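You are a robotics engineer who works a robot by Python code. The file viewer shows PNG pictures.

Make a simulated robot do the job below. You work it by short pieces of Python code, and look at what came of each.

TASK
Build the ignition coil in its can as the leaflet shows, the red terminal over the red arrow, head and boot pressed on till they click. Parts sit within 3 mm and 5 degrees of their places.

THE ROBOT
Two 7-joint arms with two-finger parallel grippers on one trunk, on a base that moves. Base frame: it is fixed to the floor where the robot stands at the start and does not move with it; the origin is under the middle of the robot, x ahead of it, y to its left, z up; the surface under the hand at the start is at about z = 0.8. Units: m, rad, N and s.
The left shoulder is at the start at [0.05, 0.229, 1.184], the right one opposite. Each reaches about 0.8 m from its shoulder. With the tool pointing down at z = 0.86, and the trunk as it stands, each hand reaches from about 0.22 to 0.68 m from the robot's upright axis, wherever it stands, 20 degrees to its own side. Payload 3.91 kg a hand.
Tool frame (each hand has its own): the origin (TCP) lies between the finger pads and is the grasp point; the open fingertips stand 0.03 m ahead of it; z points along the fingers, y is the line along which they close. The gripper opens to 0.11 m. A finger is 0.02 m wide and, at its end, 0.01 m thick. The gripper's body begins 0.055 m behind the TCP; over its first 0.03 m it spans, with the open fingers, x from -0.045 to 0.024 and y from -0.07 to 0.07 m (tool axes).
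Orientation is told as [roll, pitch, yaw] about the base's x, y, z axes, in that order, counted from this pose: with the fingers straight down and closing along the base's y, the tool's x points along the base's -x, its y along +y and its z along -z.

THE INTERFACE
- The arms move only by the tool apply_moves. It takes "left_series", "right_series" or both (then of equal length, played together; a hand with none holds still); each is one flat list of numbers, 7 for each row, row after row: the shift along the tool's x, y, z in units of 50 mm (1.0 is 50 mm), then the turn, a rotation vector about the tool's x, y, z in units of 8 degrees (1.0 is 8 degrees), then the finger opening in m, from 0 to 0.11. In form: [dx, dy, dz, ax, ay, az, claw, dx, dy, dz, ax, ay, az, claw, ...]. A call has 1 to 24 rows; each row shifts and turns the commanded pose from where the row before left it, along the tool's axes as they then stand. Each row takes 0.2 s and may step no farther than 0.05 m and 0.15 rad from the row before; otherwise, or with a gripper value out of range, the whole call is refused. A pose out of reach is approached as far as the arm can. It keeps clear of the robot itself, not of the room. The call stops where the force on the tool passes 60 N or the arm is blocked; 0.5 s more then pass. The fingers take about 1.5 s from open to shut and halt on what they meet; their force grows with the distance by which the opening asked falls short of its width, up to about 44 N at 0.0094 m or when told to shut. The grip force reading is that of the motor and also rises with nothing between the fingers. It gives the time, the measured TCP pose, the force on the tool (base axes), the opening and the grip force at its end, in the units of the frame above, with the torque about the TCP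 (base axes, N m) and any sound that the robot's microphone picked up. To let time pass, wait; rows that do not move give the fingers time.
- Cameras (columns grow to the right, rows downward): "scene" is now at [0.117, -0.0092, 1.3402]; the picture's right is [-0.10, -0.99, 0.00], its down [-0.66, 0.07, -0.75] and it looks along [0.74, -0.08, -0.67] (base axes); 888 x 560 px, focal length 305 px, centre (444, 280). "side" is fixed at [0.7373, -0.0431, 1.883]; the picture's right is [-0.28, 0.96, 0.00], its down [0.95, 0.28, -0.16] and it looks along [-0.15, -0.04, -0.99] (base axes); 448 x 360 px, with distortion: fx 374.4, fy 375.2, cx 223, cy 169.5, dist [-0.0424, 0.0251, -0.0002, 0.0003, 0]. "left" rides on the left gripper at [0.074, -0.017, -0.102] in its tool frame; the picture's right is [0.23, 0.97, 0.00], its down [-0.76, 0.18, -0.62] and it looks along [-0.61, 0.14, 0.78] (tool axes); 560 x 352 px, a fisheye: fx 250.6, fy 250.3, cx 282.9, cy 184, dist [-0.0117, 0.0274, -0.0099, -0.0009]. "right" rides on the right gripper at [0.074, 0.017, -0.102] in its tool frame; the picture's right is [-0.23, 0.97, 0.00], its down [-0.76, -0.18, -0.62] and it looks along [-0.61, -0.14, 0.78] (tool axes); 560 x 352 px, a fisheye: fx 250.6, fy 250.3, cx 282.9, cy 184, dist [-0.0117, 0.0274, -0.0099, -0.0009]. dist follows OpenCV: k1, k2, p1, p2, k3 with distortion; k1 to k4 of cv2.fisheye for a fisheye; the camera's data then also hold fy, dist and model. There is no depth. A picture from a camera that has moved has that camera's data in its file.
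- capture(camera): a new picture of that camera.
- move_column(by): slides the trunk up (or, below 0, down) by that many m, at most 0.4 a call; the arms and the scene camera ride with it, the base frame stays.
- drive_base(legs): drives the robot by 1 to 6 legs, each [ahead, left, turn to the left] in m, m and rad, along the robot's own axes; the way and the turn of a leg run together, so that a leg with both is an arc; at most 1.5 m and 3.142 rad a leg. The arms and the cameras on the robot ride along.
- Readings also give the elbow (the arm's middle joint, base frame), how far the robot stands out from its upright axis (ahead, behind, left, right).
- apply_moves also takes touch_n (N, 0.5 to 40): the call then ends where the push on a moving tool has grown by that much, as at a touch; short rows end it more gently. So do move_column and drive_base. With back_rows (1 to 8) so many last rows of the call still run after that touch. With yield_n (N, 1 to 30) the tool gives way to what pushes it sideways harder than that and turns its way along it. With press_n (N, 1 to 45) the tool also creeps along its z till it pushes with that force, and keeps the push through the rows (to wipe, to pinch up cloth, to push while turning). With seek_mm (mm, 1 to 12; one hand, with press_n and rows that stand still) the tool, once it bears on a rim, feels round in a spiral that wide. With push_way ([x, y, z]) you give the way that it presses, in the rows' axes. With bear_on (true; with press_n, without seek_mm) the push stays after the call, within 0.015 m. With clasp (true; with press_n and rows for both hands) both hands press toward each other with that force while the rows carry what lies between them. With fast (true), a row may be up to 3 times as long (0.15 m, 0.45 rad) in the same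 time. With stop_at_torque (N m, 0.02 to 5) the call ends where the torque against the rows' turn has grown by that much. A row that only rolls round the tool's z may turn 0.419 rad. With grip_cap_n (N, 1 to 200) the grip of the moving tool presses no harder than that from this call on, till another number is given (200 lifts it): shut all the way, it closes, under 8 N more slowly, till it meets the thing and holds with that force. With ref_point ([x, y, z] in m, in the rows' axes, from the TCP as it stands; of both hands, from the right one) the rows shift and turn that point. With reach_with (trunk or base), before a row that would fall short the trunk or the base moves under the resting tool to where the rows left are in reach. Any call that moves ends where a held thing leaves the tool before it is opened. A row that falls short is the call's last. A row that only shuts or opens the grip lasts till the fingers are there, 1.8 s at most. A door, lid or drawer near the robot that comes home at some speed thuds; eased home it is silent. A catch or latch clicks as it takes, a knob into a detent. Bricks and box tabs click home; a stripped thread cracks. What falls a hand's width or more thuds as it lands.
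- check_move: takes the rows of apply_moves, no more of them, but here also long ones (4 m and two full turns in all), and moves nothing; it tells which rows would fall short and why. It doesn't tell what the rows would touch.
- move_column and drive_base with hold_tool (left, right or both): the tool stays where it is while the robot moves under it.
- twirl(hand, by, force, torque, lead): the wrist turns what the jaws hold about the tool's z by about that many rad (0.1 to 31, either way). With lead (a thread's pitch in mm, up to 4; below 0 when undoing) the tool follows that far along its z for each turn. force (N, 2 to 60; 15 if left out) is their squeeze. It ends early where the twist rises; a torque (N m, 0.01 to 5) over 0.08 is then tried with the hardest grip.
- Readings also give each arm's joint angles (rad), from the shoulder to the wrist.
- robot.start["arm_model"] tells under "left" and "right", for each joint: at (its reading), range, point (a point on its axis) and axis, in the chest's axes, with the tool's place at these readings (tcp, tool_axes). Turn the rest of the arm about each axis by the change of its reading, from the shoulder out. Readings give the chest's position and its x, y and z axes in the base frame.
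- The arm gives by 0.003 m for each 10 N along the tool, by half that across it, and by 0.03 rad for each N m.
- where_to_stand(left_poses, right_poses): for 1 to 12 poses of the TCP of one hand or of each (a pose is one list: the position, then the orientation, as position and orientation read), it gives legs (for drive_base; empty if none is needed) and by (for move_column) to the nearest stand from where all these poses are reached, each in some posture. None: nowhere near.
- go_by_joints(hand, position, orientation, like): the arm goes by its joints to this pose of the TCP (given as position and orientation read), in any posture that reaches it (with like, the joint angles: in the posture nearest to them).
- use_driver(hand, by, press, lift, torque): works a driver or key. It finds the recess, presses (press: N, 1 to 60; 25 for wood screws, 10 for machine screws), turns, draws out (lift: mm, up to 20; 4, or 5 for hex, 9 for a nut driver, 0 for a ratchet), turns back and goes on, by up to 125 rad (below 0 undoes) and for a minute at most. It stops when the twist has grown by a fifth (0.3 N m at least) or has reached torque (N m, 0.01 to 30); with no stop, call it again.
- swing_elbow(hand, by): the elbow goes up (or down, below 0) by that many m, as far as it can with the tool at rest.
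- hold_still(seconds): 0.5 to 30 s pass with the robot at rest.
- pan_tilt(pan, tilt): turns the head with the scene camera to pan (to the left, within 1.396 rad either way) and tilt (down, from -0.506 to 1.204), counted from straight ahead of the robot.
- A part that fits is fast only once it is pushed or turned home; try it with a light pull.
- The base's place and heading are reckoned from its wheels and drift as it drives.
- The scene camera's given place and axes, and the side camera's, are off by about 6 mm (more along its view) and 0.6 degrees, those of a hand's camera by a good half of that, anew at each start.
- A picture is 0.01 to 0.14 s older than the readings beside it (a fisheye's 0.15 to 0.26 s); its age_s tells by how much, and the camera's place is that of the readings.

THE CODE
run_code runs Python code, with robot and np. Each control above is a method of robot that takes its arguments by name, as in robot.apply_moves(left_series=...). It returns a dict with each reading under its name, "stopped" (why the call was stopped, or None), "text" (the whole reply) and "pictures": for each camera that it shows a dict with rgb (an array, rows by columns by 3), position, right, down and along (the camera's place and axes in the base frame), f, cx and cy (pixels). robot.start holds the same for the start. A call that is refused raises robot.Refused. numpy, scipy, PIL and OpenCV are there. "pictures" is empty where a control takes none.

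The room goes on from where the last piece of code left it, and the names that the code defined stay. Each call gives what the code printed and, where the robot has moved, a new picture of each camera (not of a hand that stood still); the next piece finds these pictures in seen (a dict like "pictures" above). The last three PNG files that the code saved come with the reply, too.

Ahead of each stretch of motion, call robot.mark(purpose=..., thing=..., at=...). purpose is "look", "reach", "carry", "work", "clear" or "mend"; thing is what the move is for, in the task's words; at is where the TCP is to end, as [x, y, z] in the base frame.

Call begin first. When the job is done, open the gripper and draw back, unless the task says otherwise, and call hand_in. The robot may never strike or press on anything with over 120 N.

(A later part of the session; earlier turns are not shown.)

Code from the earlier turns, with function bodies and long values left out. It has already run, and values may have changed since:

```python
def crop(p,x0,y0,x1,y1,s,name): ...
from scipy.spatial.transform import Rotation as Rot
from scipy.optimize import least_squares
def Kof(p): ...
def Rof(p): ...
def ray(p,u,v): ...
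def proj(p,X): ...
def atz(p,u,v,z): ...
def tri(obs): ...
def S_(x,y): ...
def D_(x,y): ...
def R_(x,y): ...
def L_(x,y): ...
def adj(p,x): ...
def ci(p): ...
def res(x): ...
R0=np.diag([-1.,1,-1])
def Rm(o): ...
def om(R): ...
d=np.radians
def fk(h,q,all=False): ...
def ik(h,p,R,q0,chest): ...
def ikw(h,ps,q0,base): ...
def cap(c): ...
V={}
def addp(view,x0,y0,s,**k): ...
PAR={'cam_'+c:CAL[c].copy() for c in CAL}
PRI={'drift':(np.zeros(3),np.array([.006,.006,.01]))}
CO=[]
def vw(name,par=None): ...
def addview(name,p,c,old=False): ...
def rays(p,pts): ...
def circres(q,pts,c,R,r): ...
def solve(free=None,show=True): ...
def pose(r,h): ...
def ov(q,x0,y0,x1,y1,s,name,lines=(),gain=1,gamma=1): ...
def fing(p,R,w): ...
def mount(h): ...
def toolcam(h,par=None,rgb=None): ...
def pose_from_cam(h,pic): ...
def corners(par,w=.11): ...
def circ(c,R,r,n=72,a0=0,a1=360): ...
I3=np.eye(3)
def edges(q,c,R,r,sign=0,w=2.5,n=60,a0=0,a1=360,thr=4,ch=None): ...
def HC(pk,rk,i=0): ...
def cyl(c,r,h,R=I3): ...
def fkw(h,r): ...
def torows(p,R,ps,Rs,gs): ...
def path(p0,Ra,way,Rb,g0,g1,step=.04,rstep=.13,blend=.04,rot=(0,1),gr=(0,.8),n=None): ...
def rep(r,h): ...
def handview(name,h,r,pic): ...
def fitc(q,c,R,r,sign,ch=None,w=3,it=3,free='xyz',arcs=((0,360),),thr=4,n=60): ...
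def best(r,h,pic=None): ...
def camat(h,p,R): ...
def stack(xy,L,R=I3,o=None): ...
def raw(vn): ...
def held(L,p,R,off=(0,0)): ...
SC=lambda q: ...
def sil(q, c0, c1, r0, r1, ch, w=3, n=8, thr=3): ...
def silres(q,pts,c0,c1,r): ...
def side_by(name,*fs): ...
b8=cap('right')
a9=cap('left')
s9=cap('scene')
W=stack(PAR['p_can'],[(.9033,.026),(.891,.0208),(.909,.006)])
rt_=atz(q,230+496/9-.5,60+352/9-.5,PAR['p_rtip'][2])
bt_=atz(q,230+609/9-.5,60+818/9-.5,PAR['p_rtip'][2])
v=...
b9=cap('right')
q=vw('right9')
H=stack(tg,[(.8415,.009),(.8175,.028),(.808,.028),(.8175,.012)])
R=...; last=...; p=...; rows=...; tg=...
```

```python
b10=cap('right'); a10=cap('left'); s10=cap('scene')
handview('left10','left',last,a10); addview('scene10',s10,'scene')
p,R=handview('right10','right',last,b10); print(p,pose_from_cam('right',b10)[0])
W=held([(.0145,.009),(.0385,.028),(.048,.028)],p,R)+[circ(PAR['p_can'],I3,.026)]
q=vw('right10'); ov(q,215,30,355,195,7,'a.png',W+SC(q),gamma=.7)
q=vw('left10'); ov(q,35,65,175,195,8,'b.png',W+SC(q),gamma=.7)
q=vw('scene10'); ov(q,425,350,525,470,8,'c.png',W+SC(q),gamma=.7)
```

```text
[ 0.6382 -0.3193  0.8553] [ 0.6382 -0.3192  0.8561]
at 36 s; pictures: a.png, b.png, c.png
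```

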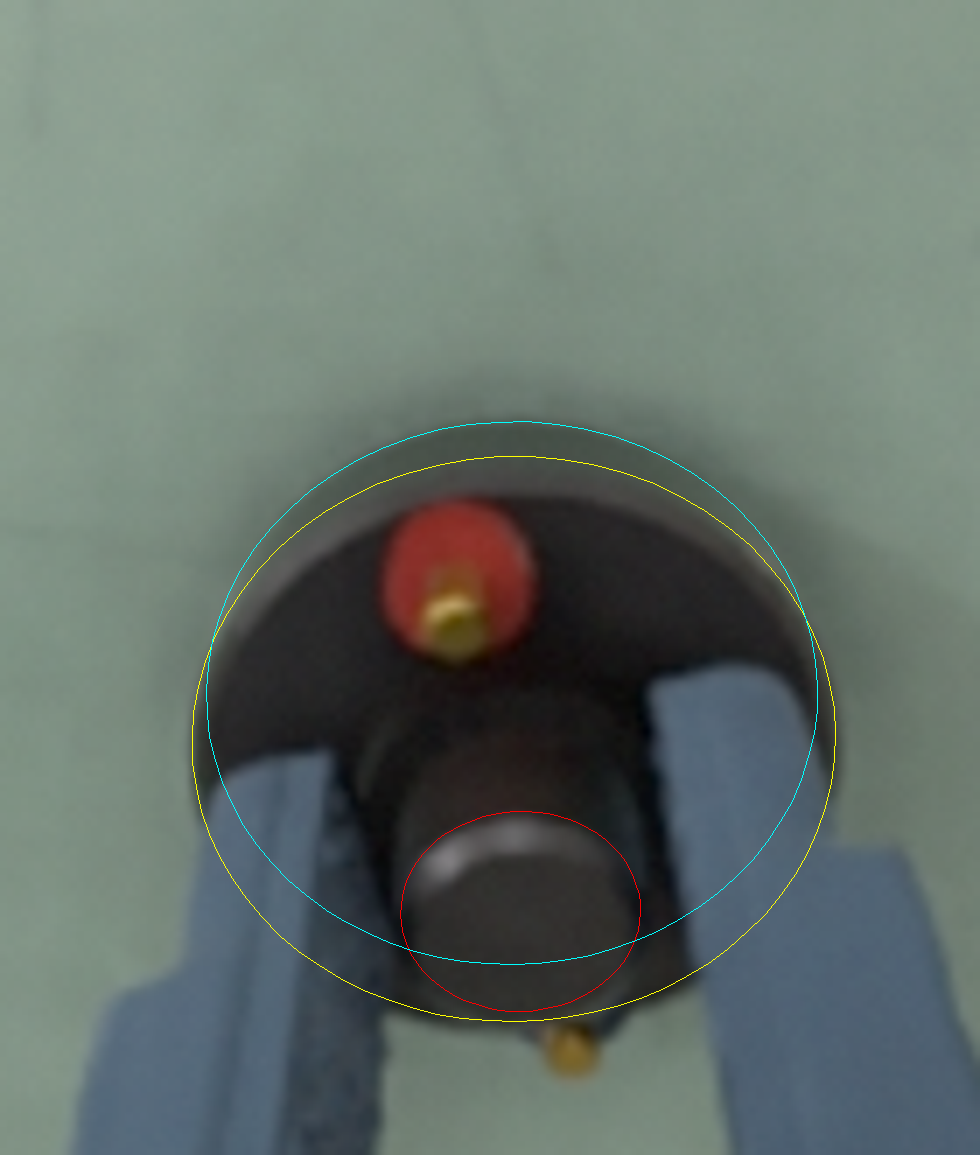

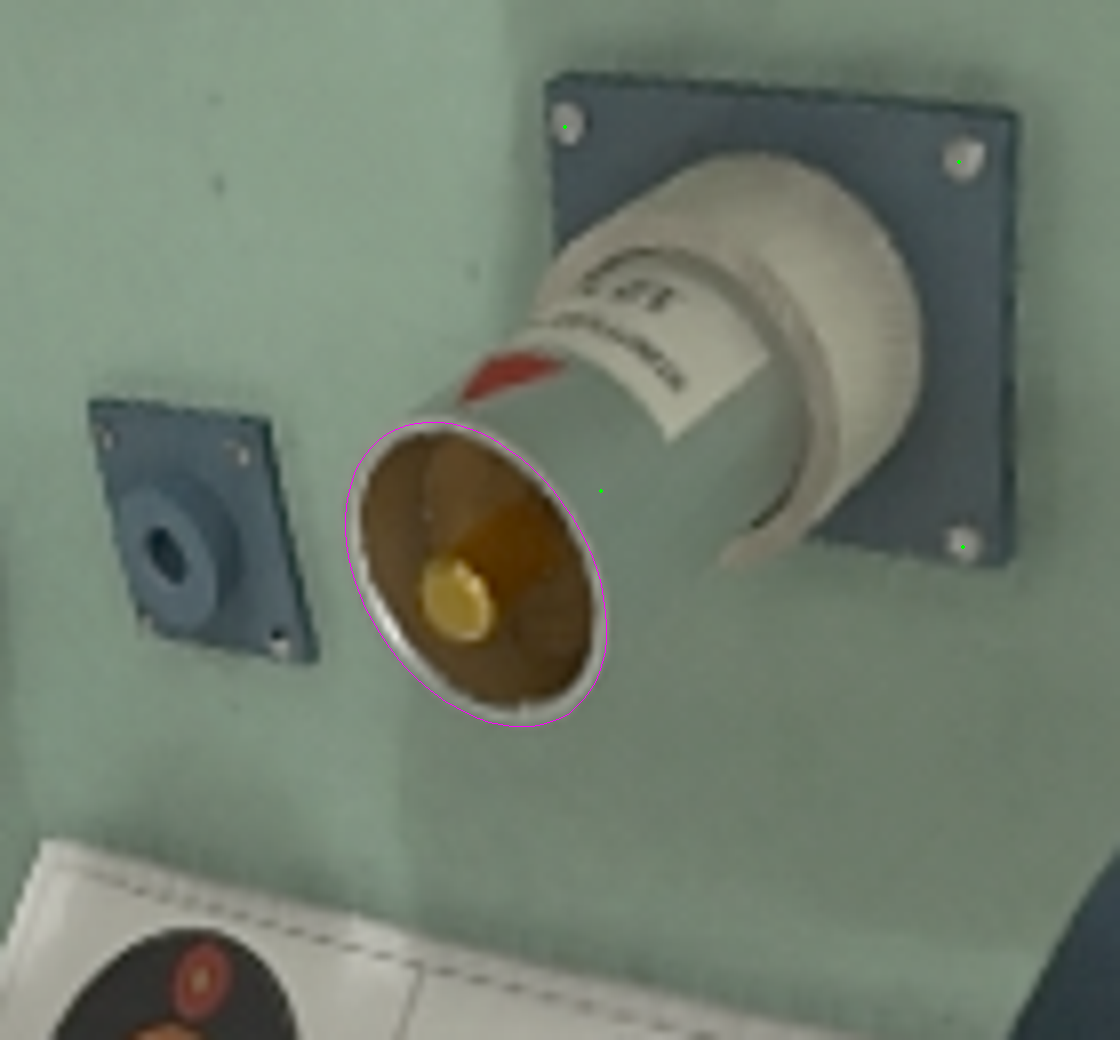

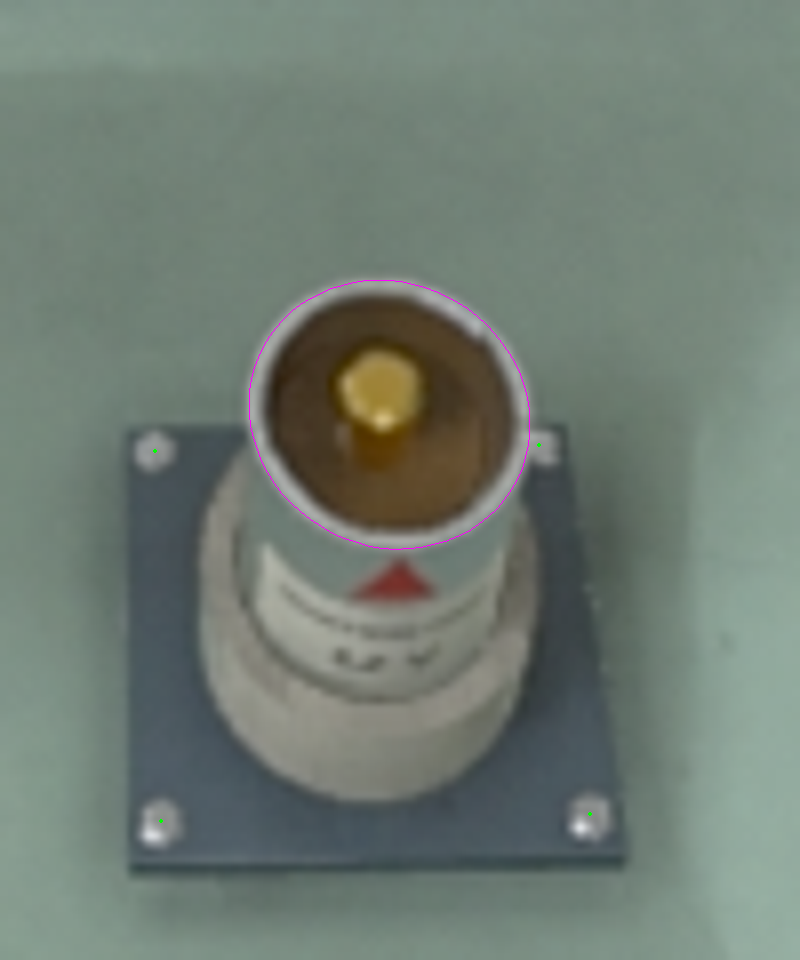

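```python
H=stack(PAR['p_tower'],[(.8253,.0128),(.8285,.0128),(.8185,.0128)])
ov(vw('left6'),18,100,52,140,18,'t1.png',[],gain=3,gamma=.8); ov(vw('left6'),18,100,52,140,18,'t2.png',H,gain=3,gamma=.8); side_by('a.png','t1.png','t2.png')
ov(vw('right3'),140,135,185,185,14,'t1.png',[],gain=3,gamma=.8); ov(vw('right3'),140,135,185,185,14,'t2.png',H,gain=3,gamma=.8); side_by('b.png','t1.png','t2.png')
q=dict(vw('right10')); q['rgb']=np.mean([cap('right')['rgb'] for i in range(5)],0)
ov(q,255,110,325,190,9,'t1.png',[],gain=4,gamma=.8); ov(q,255,110,325,190,9,'t2.png',H,gain=4,gamma=.8); side_by('c.png','t1.png','t2.png')
```

```text
at 36 s; pictures: a.png, b.png, c.png
```

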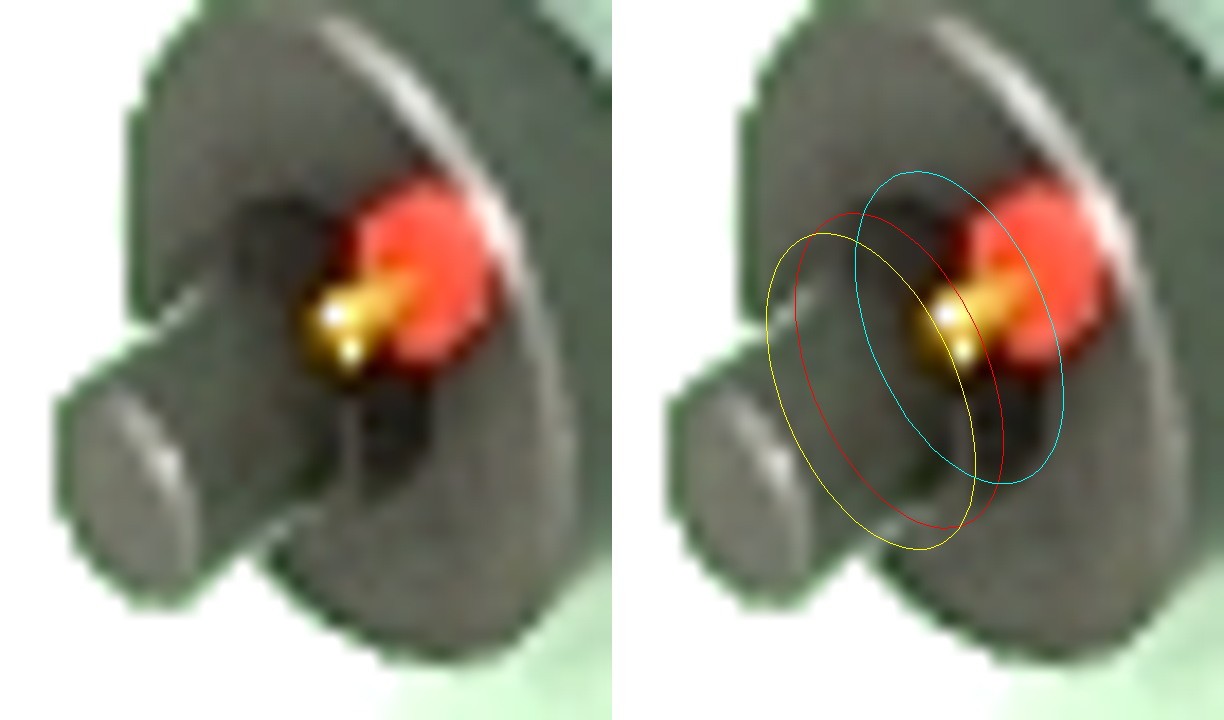

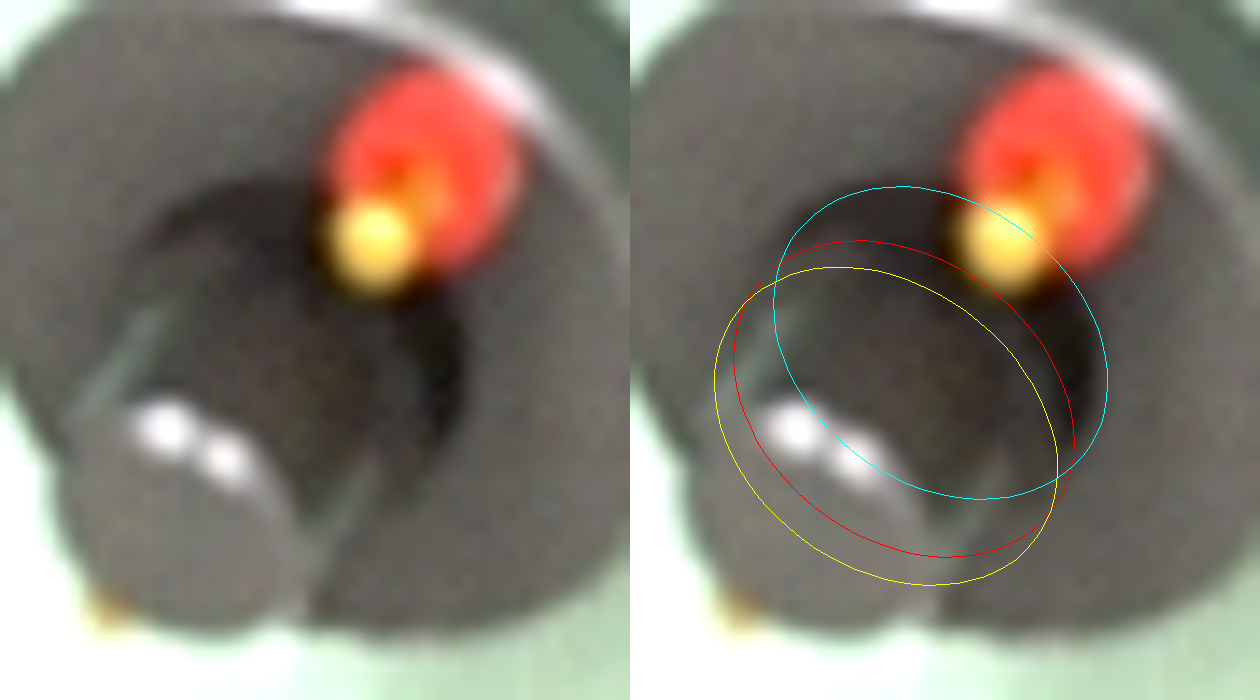

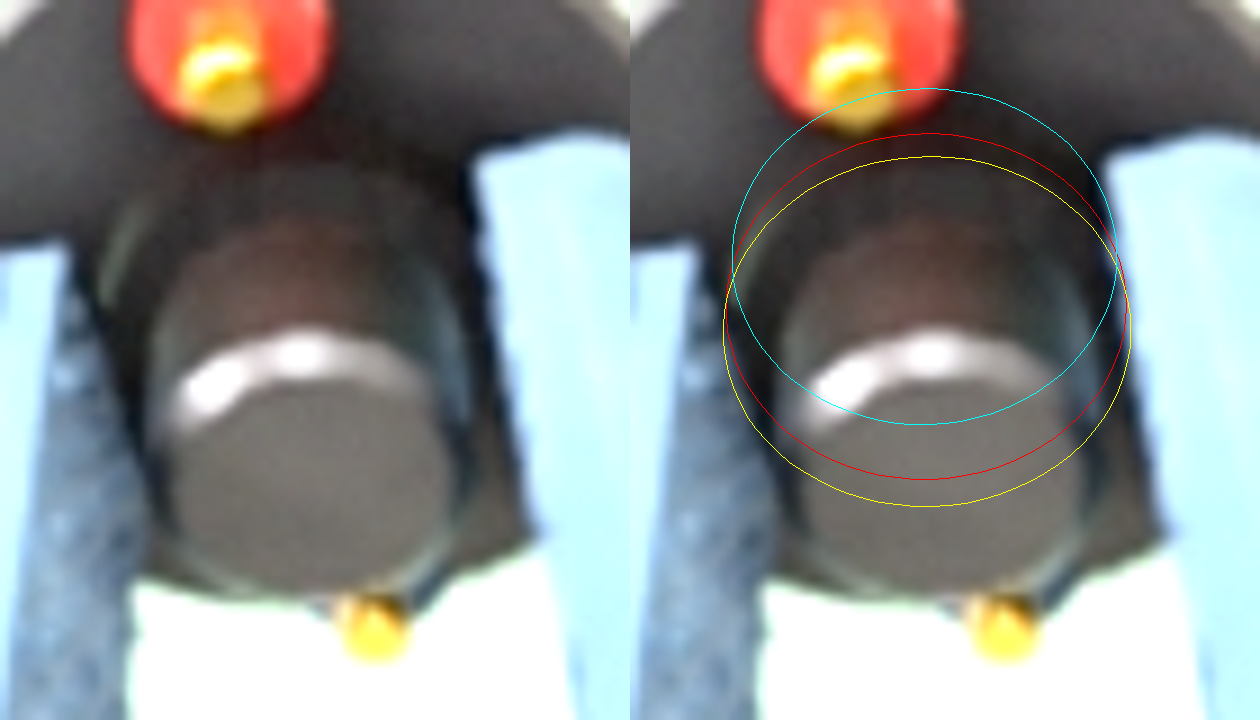

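```python
robot.mark(purpose='mend',thing='head',at=[0.638,-0.319,0.8515])
rows=[0,0,0,0,0,0,.029, 0,0,.04,0,0,0,.029, 0,0,.04,0,0,0,.029, 0,0,0,0,0,0,0]
last=robot.apply_moves(right_series=rows); rep(last,'right')
if 0.022<last['right_gripper_width']<0.027:
    p,R=best(last,'right'); zpick=p[2]
    tg=np.array([0.6354,-0.0017,.969]); RC=Rm([0,0,d(-15.5)])
    rows=path(p,R,[[p[0],p[1]+.01,.99],tg+[0,-.025,.021],tg],RC,0,0,step=.045,blend=.09,rot=(.1,.95))
    print(len(rows)//7,robot.check_move(right_series=rows)['text'])
    robot.mark(purpose='carry',thing='head',at=[0.6354,-0.0017,0.947])
    last=robot.apply_moves(right_series=rows); rep(last,'right')
```

```text
t 37.2 stopped None
 read [ 0.6383 -0.3201  0.8525] [  0.    -0.11 -74.89]
 fk   [ 0.6386 -0.3203  0.8504] [  0.02  -0.06 -74.78]
 F [-0.3, -0.9, 0.3] T [0.05, 0.01, 0.02] w 0.0246 gf 44.3 q [1.199, 1.302, -1.59, 1.798, -1.761, 1.227, -1.484] elbow [0.3689, -0.3975, 1.146] chest [0.318, 0.1412, 1.1823]
 > right joints allow a turn about the tool's z of: [4.363, -1.396]
13 every row is in reach
t 40.3 stopped None
 read [0.6358 0.002  0.969 ] [ -0.29  -0.11 -15.99]
 fk   [0.6364 0.0006 0.9684] [ -0.27  -0.11 -15.97]
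 F [0.0, 0.2, -0.3] T [0.01, 0.0, -0.04] w 0.0242 gf 43.8 q [1.442, 0.576, -1.527, 2.155, -1.677, 1.613, -1.466] elbow [0.5628, -0.2908, 1.1502] chest [0.3185, 0.1411, 1.1833]
 > right joints allow a turn about the tool's z of: [4.538, -1.396]
at 40 s; pictures: scene, right, side
```

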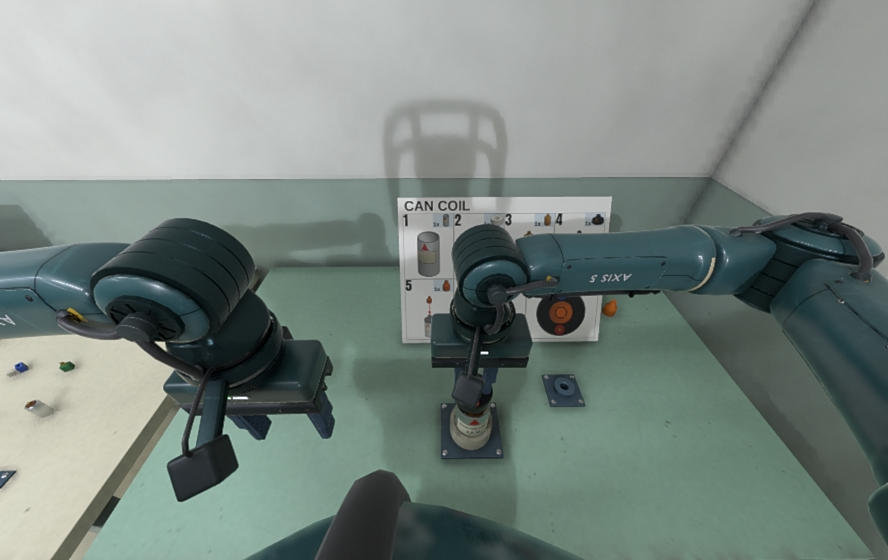

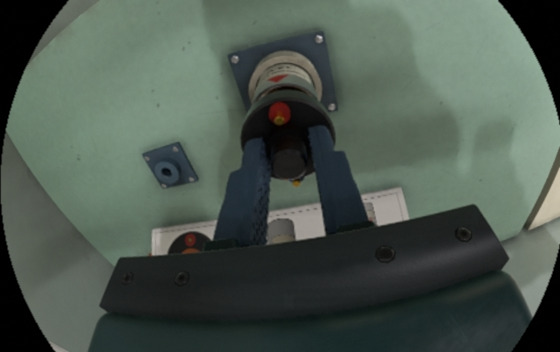

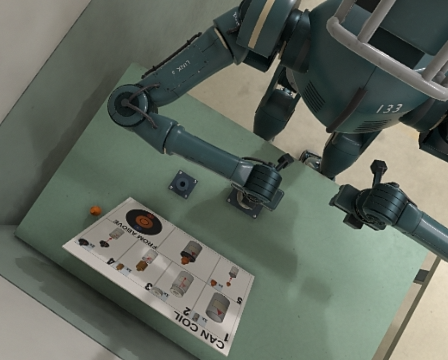

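```python
b11=cap('right'); a11=cap('left'); s11=cap('scene')
for n in ['left10','scene10','right10','left8','scene4']:
    V.pop(n); PAR.pop('v_'+n); PRI.pop('v_'+n)
handview('left11','left',last,a11); addview('scene11',s11,'scene')
p,R=handview('right11','right',last,b11); print(p,pose_from_cam('right',b11)[0])
W=held([(.010,.009),(.034,.028),(.0435,.028)],p,R)+[circ(PAR['p_can'],I3,.026)]
q=vw('right11'); ov(q,215,25,355,195,7,'a.png',W+SC(q),gamma=.7)
q=vw('left11'); ov(q,35,65,175,195,8,'b.png',W+SC(q),gamma=.7)
q=vw('scene11'); ov(q,425,350,525,470,8,'c.png',W+SC(q),gamma=.7)
```

```text
[0.6364 0.0011 0.9683] [0.6367 0.0012 0.9678]
at 40 s; pictures: a.png, b.png, c.png
```

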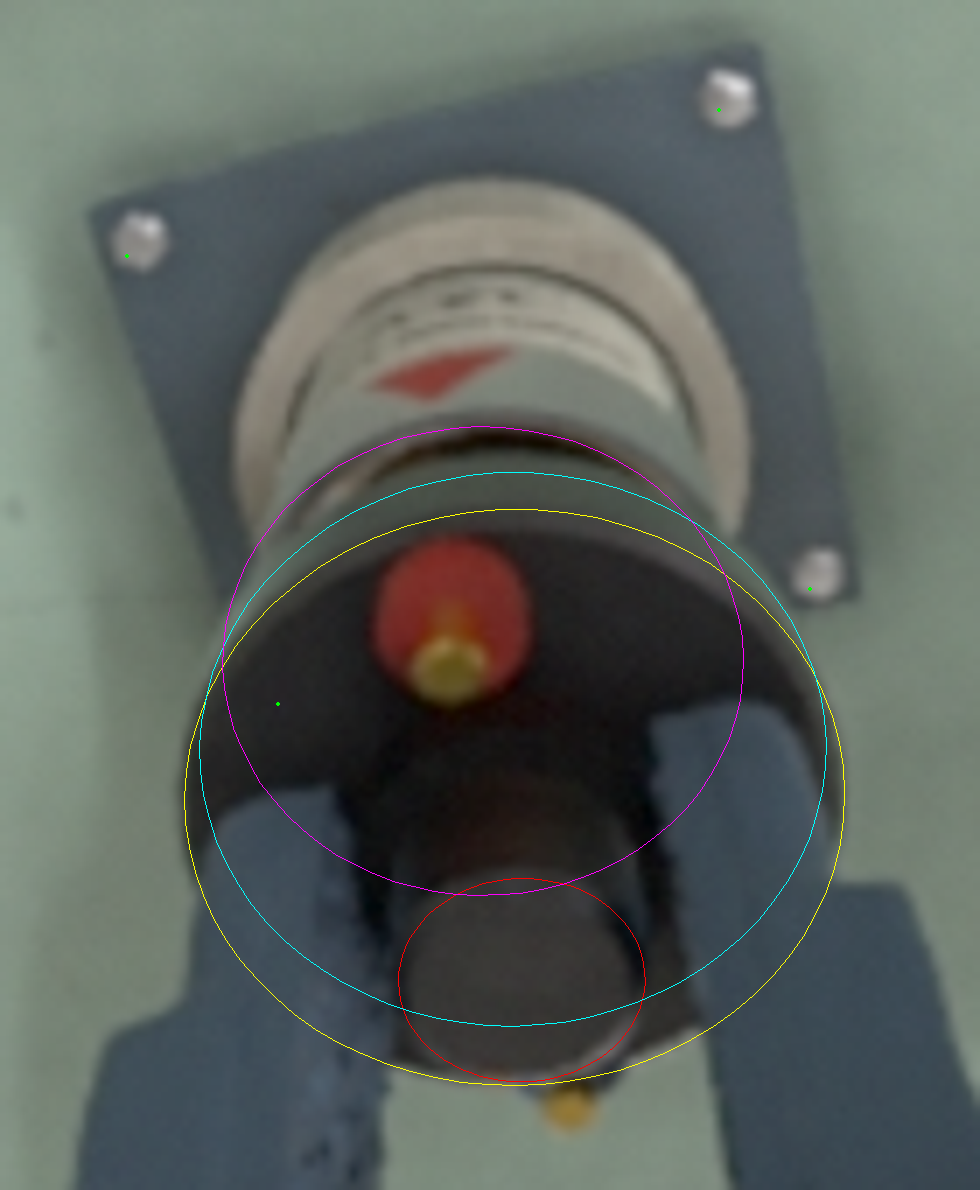

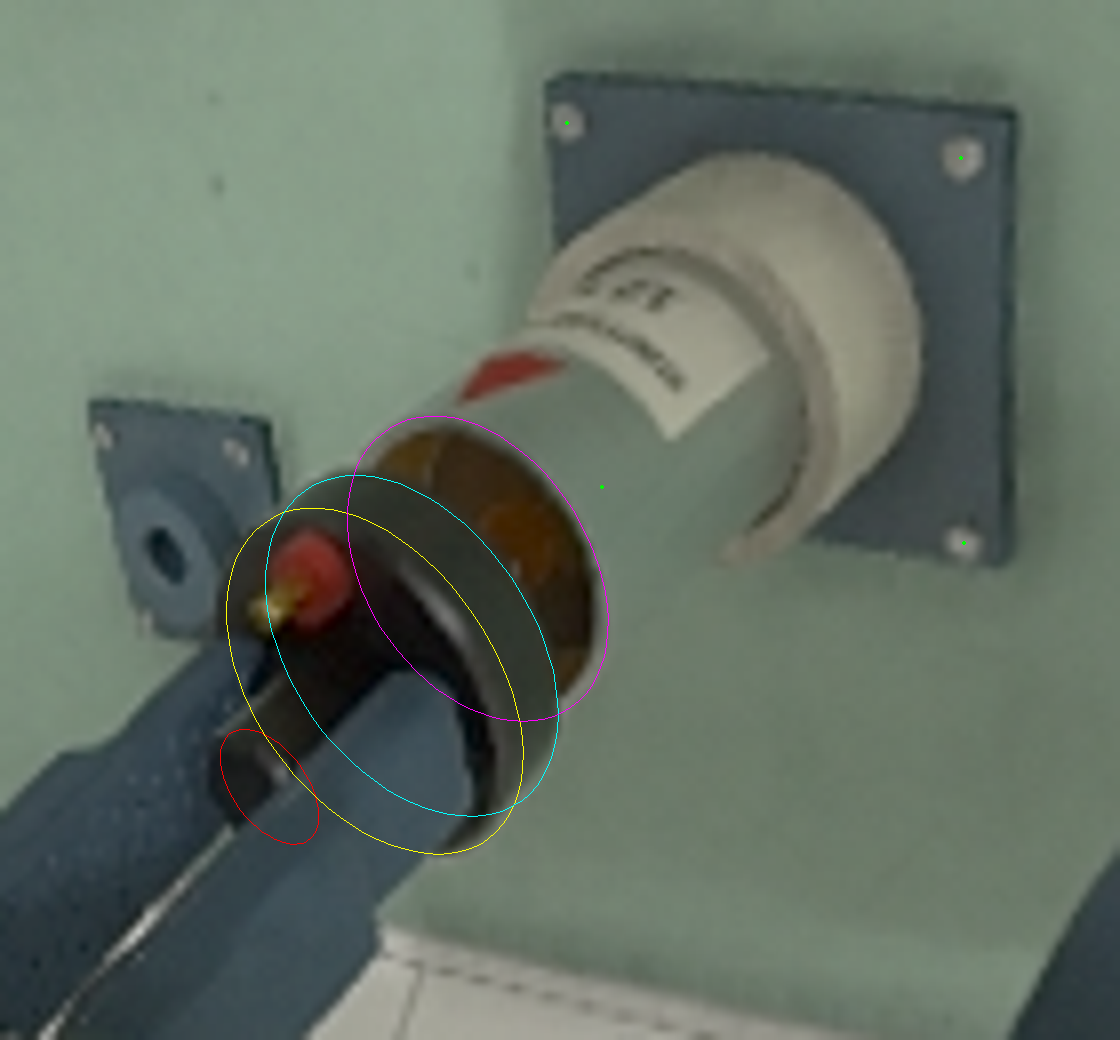

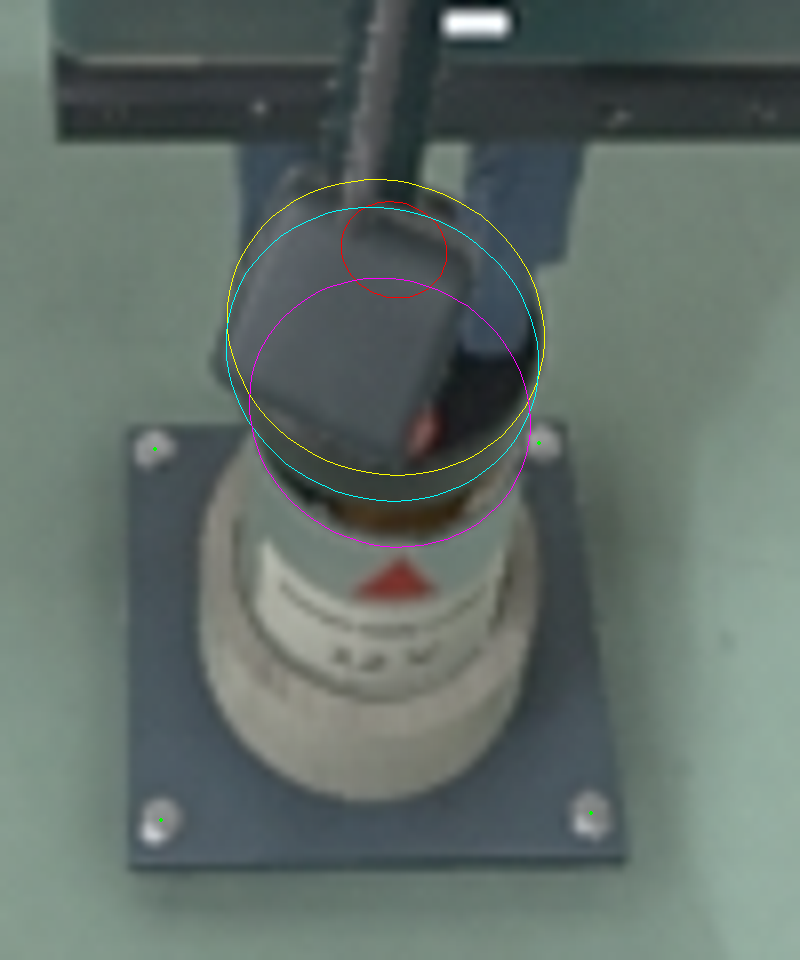

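```python
addp('right11',215,25,7,s2=(140,241),s1=(728,98),s4=(819,573),atip=(431,404),aL=(361,387),aR=(523,346))
addp('left11',35,65,8,s2=(566,121),s1=(962,157),s4=(962,543),atip=(453,403),aR=(570,364))
e=edges(vw('left11'),*HC('p_can','r_can')(PAR),sign=1,w=1.5,n=24,a0=40,a1=160); CO.append((HC('p_can','r_can'),'left11',e,.5))
e=edges(vw('right11'),*HC('p_can','r_can')(PAR),sign=1,w=4,n=14,a0=150,a1=200); CO.append((HC('p_can','r_can'),'right11',e,.5))
PRI['v_right11']=(np.zeros(6),np.array([.0012]*3+[.002]*3))
solve(show=['cam_r','p_tower','p_rt','p_bt','v_right11','v_left11','p_can'])
T=PAR['p_tower']
def az(q,c): v=q['position']-c; return np.degrees(np.arctan2(v[1],v[0]))
EE=[]
for vn in ['right2','right3','right8','right9','left4','left6']:
    q=vw(vn); a=az(q,T)
    EE.append((q,0,edges(q,np.r_[T[:2],.808],I3,.028,sign=1,w=2.5,n=20,a0=a-65,a1=a+65)))
    if vn not in('right9','right8'): EE.append((q,1,np.vstack([edges(q,np.r_[T[:2],.818],I3,.028,sign=1,w=2.5,n=8,a0=a+s*95,a1=a+s*140) for s in(1,-1)])))
s=least_squares(lambda x:np.concatenate([circres(q,e,np.r_[x[:2],x[2+k]],I3,x[4]) for q,k,e in EE]),np.r_[T[:2],.808,.818,.028],loss='soft_l1',f_scale=.3,x_scale=.001); print('head',s.x,s.fun.std()); HD=s.x.copy()
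zt=(PAR['p_rtip'][2]+PAR['p_btip'][2])/2-HD[2]; rtm=np.linalg.norm((PAR['p_rtip']-PAR['p_btip'])[:2])/2
HM=np.array([[rtm,0,zt],[-rtm,0,zt],[0,0,T[2]-HD[2]]]); print(HM)
def px(x0,y0,s,*L): return np.array(L)/s+[x0-.5,y0-.5]
qr,ql=vw('right11'),vw('left11')
x=np.r_[p+R@[.001,0,.044],0,0,d(164)]
for it in range(2):
    Rh=Rot.from_euler('XYZ',x[3:]).as_matrix()
    er=edges(qr,x[:3],I3,HD[4],sign=-1,w=3,n=14,a0=160,a1=200); 
    er2=np.vstack([edges(qr,x[:3]+[0,0,HD[3]-HD[2]],I3,HD[4],sign=1,w=2.5,n=8,a0=a,a1=b) for a,b in[(88,100),(255,275)]])
    el=np.vstack([edges(ql,x[:3],I3,HD[4],sign=1,w=2.5,n=8,a0=a,a1=b) for a,b in[(40,65),(165,178)]]+[edges(ql,x[:3],I3,HD[4],sign=1,ch=[1,0,-1],w=2.5,n=14,a0=80,a1=145,thr=2)])
    el2=np.vstack([edges(ql,x[:3]+[0,0,HD[3]-HD[2]],I3,HD[4],sign=1,w=2.5,n=6,a0=a,a1=b) for a,b in[(15,28),(190,215)]])
    def f(x):
        Rh=Rot.from_euler('XYZ',x[3:]).as_matrix(); X=HM@Rh.T+x[:3]; c2=x[:3]+Rh[:,2]*(HD[3]-HD[2])
        return np.r_[2*(proj(qr,X)-px(215,25,7,(449,674),(571,1110),(519,989))).ravel(),2*(proj(ql,X[:1])-px(35,65,8,(264,615))).ravel(),
          circres(qr,er,x[:3],Rh,HD[4]),circres(qr,er2,c2,Rh,HD[4]),circres(ql,el,x[:3],Rh,HD[4]),circres(ql,el2,c2,Rh,HD[4])]
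    s=least_squares(f,x,loss='soft_l1',f_scale=.5,x_scale=[.001]*3+[.01]*3); x=s.x; print(x[:3],np.degrees(x[3:]),s.fun.std(),s.fun[:8].round(1))
print('to can',PAR['p_can']-x[:3]); XH=x.copy()
```

```text
cost 227.5 n 1309
cam_right [-0.0029 -0.0014  0.0072  0.006   0.0004 -0.0017] +- [0.3 0.6 0.7 1.8 1.6 1.4]
p_rtip [ 0.6322 -0.2983  0.8335] +- [0.5 0.7 1.3]
p_btip [ 0.6428 -0.3389  0.8308] +- [0.5 1.5 2.1]
p_tower [ 0.6375 -0.3185  0.8424] +- [0.5 0.8 1.2]
p_can [ 0.6353 -0.0016  0.9034] +- [0.5 0.3 0.7]
v_left11 [-0.0001  0.0005 -0.0002  0.0002 -0.      0.0004] +- [0.4 0.5 0.5 1.3 1.2 1.4]
v_right11 [-0.001   0.0018  0.0001  0.0011  0.0012  0.0009] +- [0.5 0.5 0.9 1.9 1.9 1.9]
head [ 0.6376 -0.3183  0.8053  0.8199  0.0272] 0.5924867761959359
[[ 0.021   0.      0.0269]
 [-0.021   0.      0.0269]
 [ 0.      0.      0.0371]]
[0.6355 0.0008 0.9227] [  2.7387   2.6118 164.42  ] 0.7255584237306635 [ 1.1 -0.2  0.9 -2.5 -0.2 -0.4 -0.3  0.6]
[0.6355 0.0008 0.9227] [  2.8058   2.7078 164.4485] 0.7752666394893081 [ 1.  -0.2  1.  -2.7 -0.2 -0.4 -0.3  0.6]
to can [-0.0002 -0.0024 -0.0193]
at 40 s; pictures: none, as the robot has not moved
```

```python
HM=np.array([[.0208,0,-.0097],[-.0208,0,-.0097],[0,0,0]])
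def f(x):
    Rh=R@R0.T@Rot.from_euler('z',x[3]).as_matrix(); X=HM@Rh.T+x[:3]; c1=x[:3]-Rh[:,2]*x[4]; c2=x[:3]-Rh[:,2]*x[5]
    return np.r_[2*(proj(qr,X)-px(215,25,7,(449,674),(571,1110),(519,989))).ravel(),2*(proj(ql,X[:1])-px(35,65,8,(264,615))).ravel(),
      circres(qr,er,c1,Rh,x[6]),circres(qr,er2,c2,Rh,x[6]),circres(ql,el,c1,Rh,x[6]),circres(ql,el2,c2,Rh,x[6]),(x[5]-.024)/.001]
s=least_squares(f,np.r_[p-[0,0,.009],np.pi,.035,.024,.028],loss='soft_l1',f_scale=.5,x_scale=.001); x=s.x; print(x,s.fun.std(),s.fun[:8].round(1))
Rh=R@R0.T@Rot.from_euler('z',x[3]).as_matrix(); c1=x[:3]-Rh[:,2]*x[4]
print('bottom',c1,'to can',PAR['p_can']-c1,'red az',np.degrees(np.arctan2(Rh[1,0],Rh[0,0])))
W=[circ(c1,Rh,x[6]),circ(x[:3]-Rh[:,2]*x[5],Rh,x[6]),circ(PAR['p_can'],I3,.026),circ(PAR['p_can'],I3,.0235)]
ov(qr,235,65,345,195,6,'t1.png',W,gamma=.6); ov(ql,55,110,120,180,11,'t2.png',W,gamma=.6); side_by('a.png','t1.png','t2.png')
```

```text
[ 0.6365 -0.0007  0.9603  3.1504  0.0373  0.0239  0.0281] 0.7200188417667386 [-0.1 -0.4 -0.   1.8 -0.5 -1.6 -0.5  0.3]
bottom [ 0.6365 -0.0009  0.923 ] to can [-0.0012 -0.0007 -0.0197] red az 164.49768233765658
at 40 s; pictures: a.png
```

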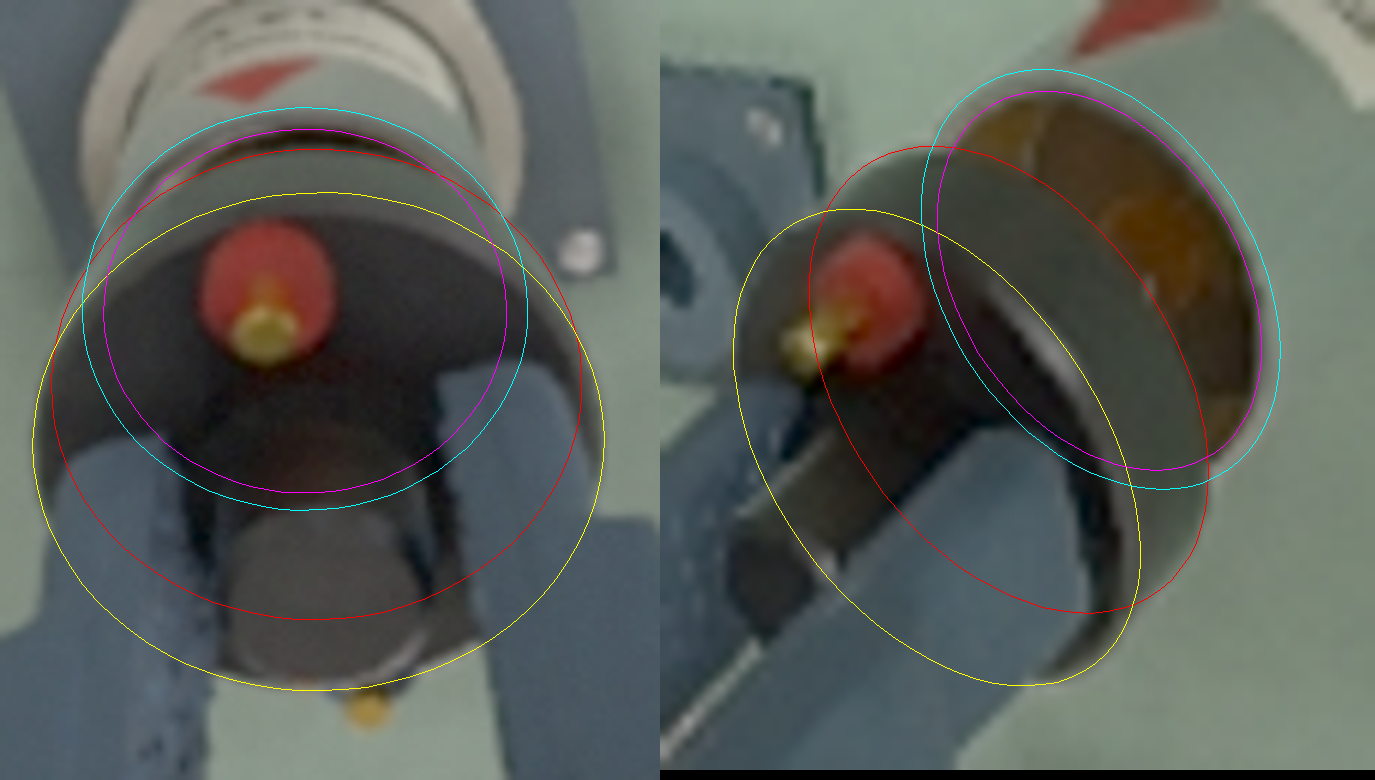

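```python
RC=Rm([0,0,d(-16)]); dxy=np.array([-.0009,-.0016,0])
zs=[.003,.007,.010,.012,.014,.016,.018,.020,.022]
rows=torows(p,R,[p+dxy*min(1,(i+1)/2)-[0,0,z] for i,z in enumerate(zs)],[RC]*len(zs),[0]*len(zs))
last=robot.apply_moves(right_series=rows,touch_n=5); rep(last,'right')
```

```text
t 42.7 stopped stopped in row 9 (right hand): the force on the tool changed by as much as was asked; the commanded pose now lies on the row's line, as far along as the tool got
 read [ 0.6361 -0.002   0.9486] [ -0.    -0.11 -16.16]
 fk   [ 0.6365 -0.0025  0.9489] [ -0.    -0.11 -16.1 ]
 F [-0.7, 0.7, -1.7] T [0.07, 0.0, -0.03] w 0.0242 gf 43.9 q [1.405, 0.59, -1.557, 2.152, -1.731, 1.581, -1.478] elbow [0.5603, -0.2916, 1.1383] chest [0.3185, 0.1411, 1.1832]
 > right joints allow a turn about the tool's z of: [4.538, -1.396]
 > heard: snap
 > stopped in row 9 (right hand): the force on the tool changed by as much as was asked; the commanded pose now lies on the row's line, as far along as the tool got
at 43 s; pictures: scene, right, side
```

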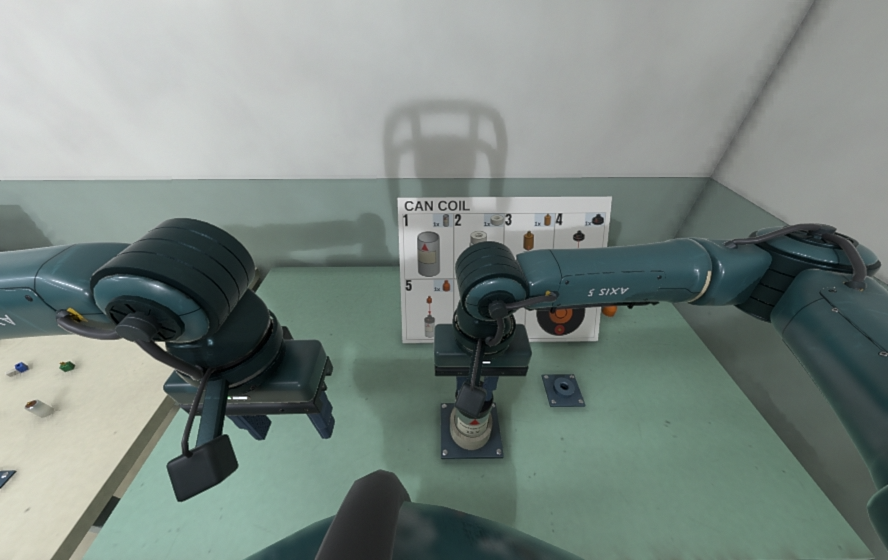

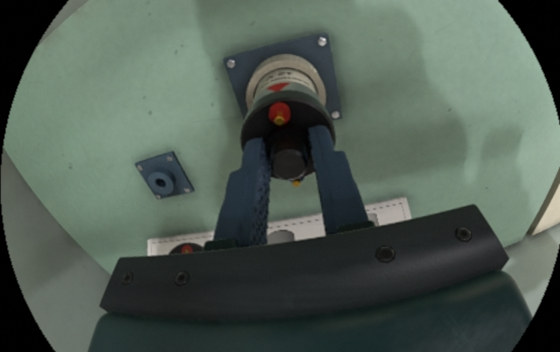

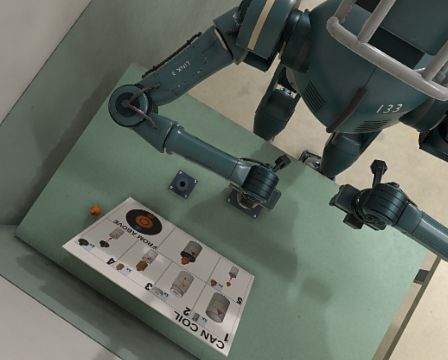

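```python
def lookhead(z=.9034):
    b=cap('right'); a=cap('left'); p,R=best(last,'right',b); print(p)
    q=camat('right',p,R); q['rgb']=b['rgb']; q2=dict(vw('left11')); q2['rgb']=a['rgb']
    W=stack(PAR['p_can'],[(z,.0281),(z+.0134,.0281)])
    ov(q,215,30,355,195,5,'t1.png',W+SC(q),gamma=.6); ov(q2,60,100,130,180,10,'t2.png',W,gamma=.6); side_by('a.png','t1.png','t2.png'); return q,q2
qa_,qb_=lookhead()
```

```text
[ 0.6356 -0.0017  0.9488]
at 43 s; pictures: a.png
```

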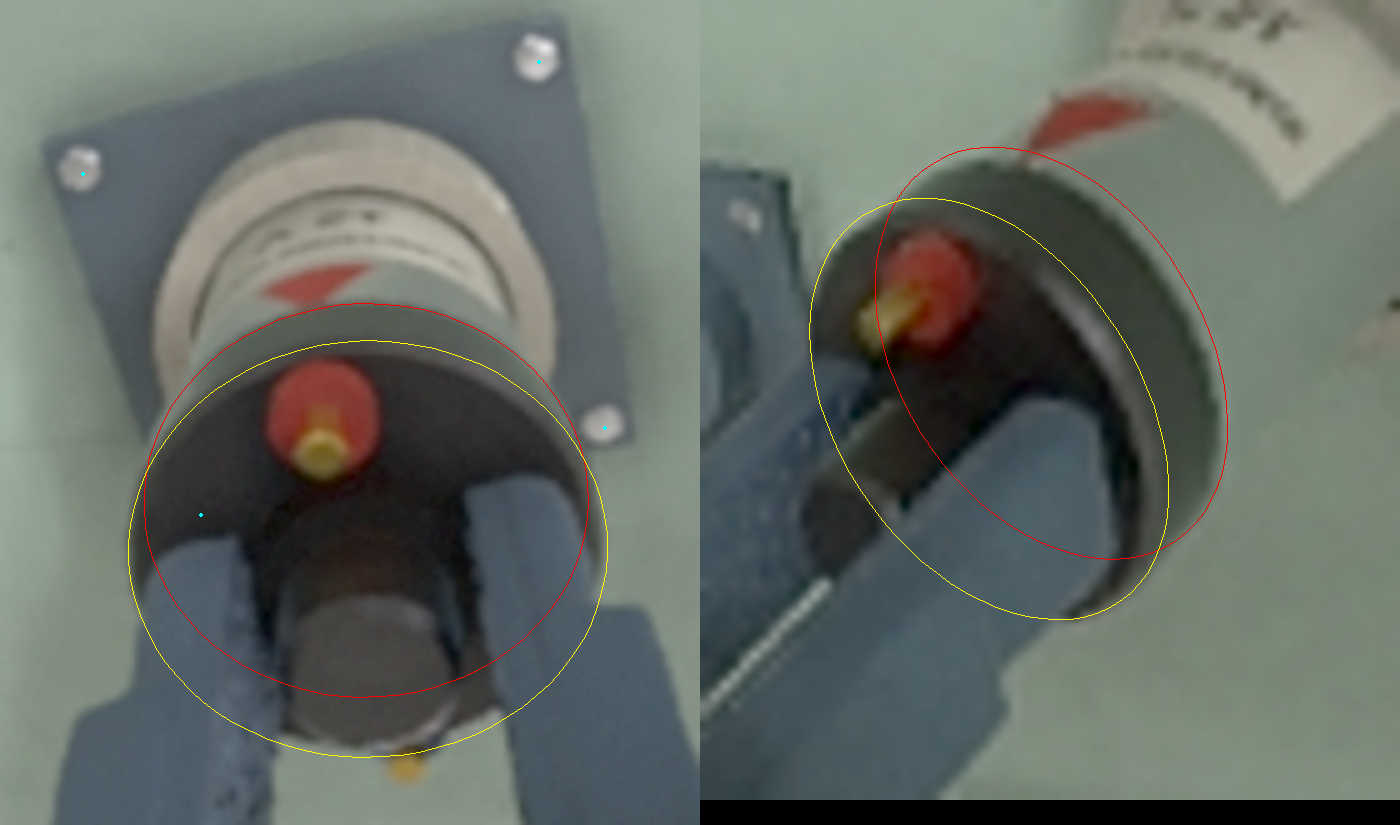

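```python
robot.mark(purpose='work',thing='head',at=[0.6356,-0.0017,0.948])
last=robot.apply_moves(right_series=[0,0,0,0,0,0,0]*4,press_n=20); rep(last,'right')
```

```text
t 43.6 stopped None
 read [ 0.6362 -0.0017  0.9484] [ -0.29  -0.4  -16.16]
 fk   [ 0.6348 -0.0008  0.9481] [ -0.18  -0.37 -16.09]
 F [-2.4, -2.2, 18.5] T [-0.07, 0.13, -0.03] w 0.0242 gf 44.3 q [1.403, 0.586, -1.559, 2.149, -1.737, 1.583, -1.477] elbow [0.5626, -0.2906, 1.1389] chest [0.3158, 0.1426, 1.1831]
 > right joints allow a turn about the tool's z of: [4.538, -1.396]
at 44 s; pictures: scene, side
```

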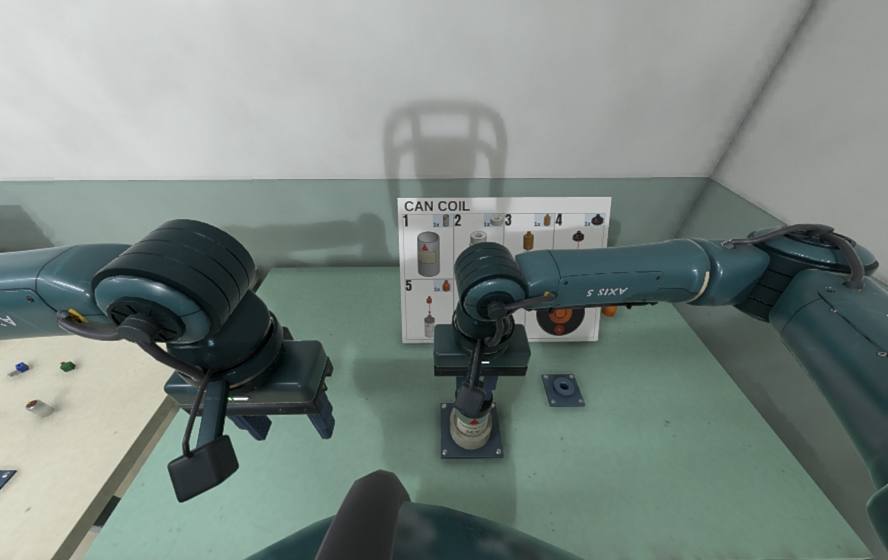

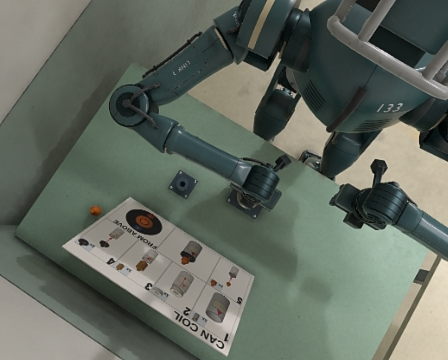

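```python
last=robot.apply_moves(right_series=[0,0,-.015,0,0,0,0]*2+[0,0,0,0,0,0,0]*2); rep(last,'right')
```

```text
t 44.5 stopped None
 read [ 0.6364 -0.002   0.9485] [  0.    -0.23 -16.1 ]
 fk   [ 0.635  -0.0013  0.9483] [ -0.03  -0.17 -16.04]
 F [-1.7, -0.8, 14.1] T [-0.14, 0.05, -0.05] w 0.0242 gf 43.7 q [1.403, 0.59, -1.557, 2.149, -1.733, 1.581, -1.482] elbow [0.5603, -0.2944, 1.1363] chest [0.3161, 0.1427, 1.183]
 > right joints allow a turn about the tool's z of: [4.538, -1.396]
at 45 s; pictures: scene, side
```

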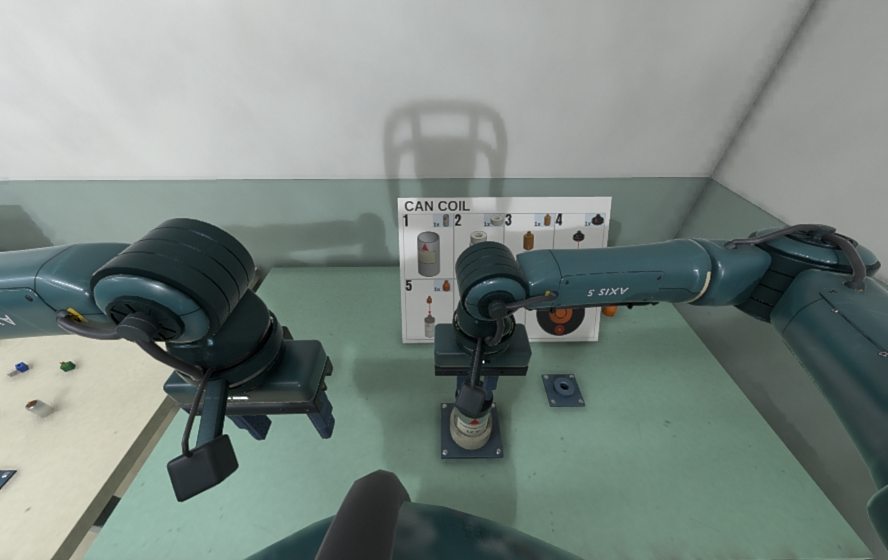

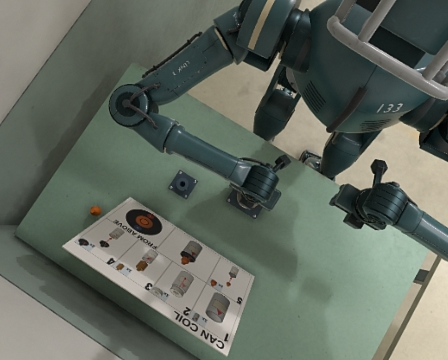

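```python
last=robot.apply_moves(right_series=[0,0,-.116/3,0,0,0,0]*3+[0,0,0,0,0,0,0]*2); rep(last,'right')
print([l for l in last['text'].split('\n') if 'force' in l])
```

```text
t 45.6 stopped None
 read [ 0.6364 -0.0021  0.9485] [  0.06   0.   -16.04]
 fk   [ 0.6359 -0.0022  0.95  ] [  0.04   0.11 -15.94]
 F [-1.3, -0.2, 1.7] T [-0.07, -0.03, -0.02] w 0.0242 gf 43.8 q [1.403, 0.59, -1.555, 2.149, -1.728, 1.581, -1.484] elbow [0.5575, -0.2933, 1.1385] chest [0.3177, 0.1413, 1.1844]
 > right joints allow a turn about the tool's z of: [4.538, -1.396]
['left_contact_force: [0.3, -0.4, -0.2]', 'left_mean force: [0.07, 0.43, 0.29]', 'left_grip_force: 0.2', 'right_contact_force: [-1.3, -0.2, 1.7]', 'right_mean force: [-0.92, -0.06, 1.65]', 'right_grip_force: 43.8']
at 46 s; pictures: scene, side
```

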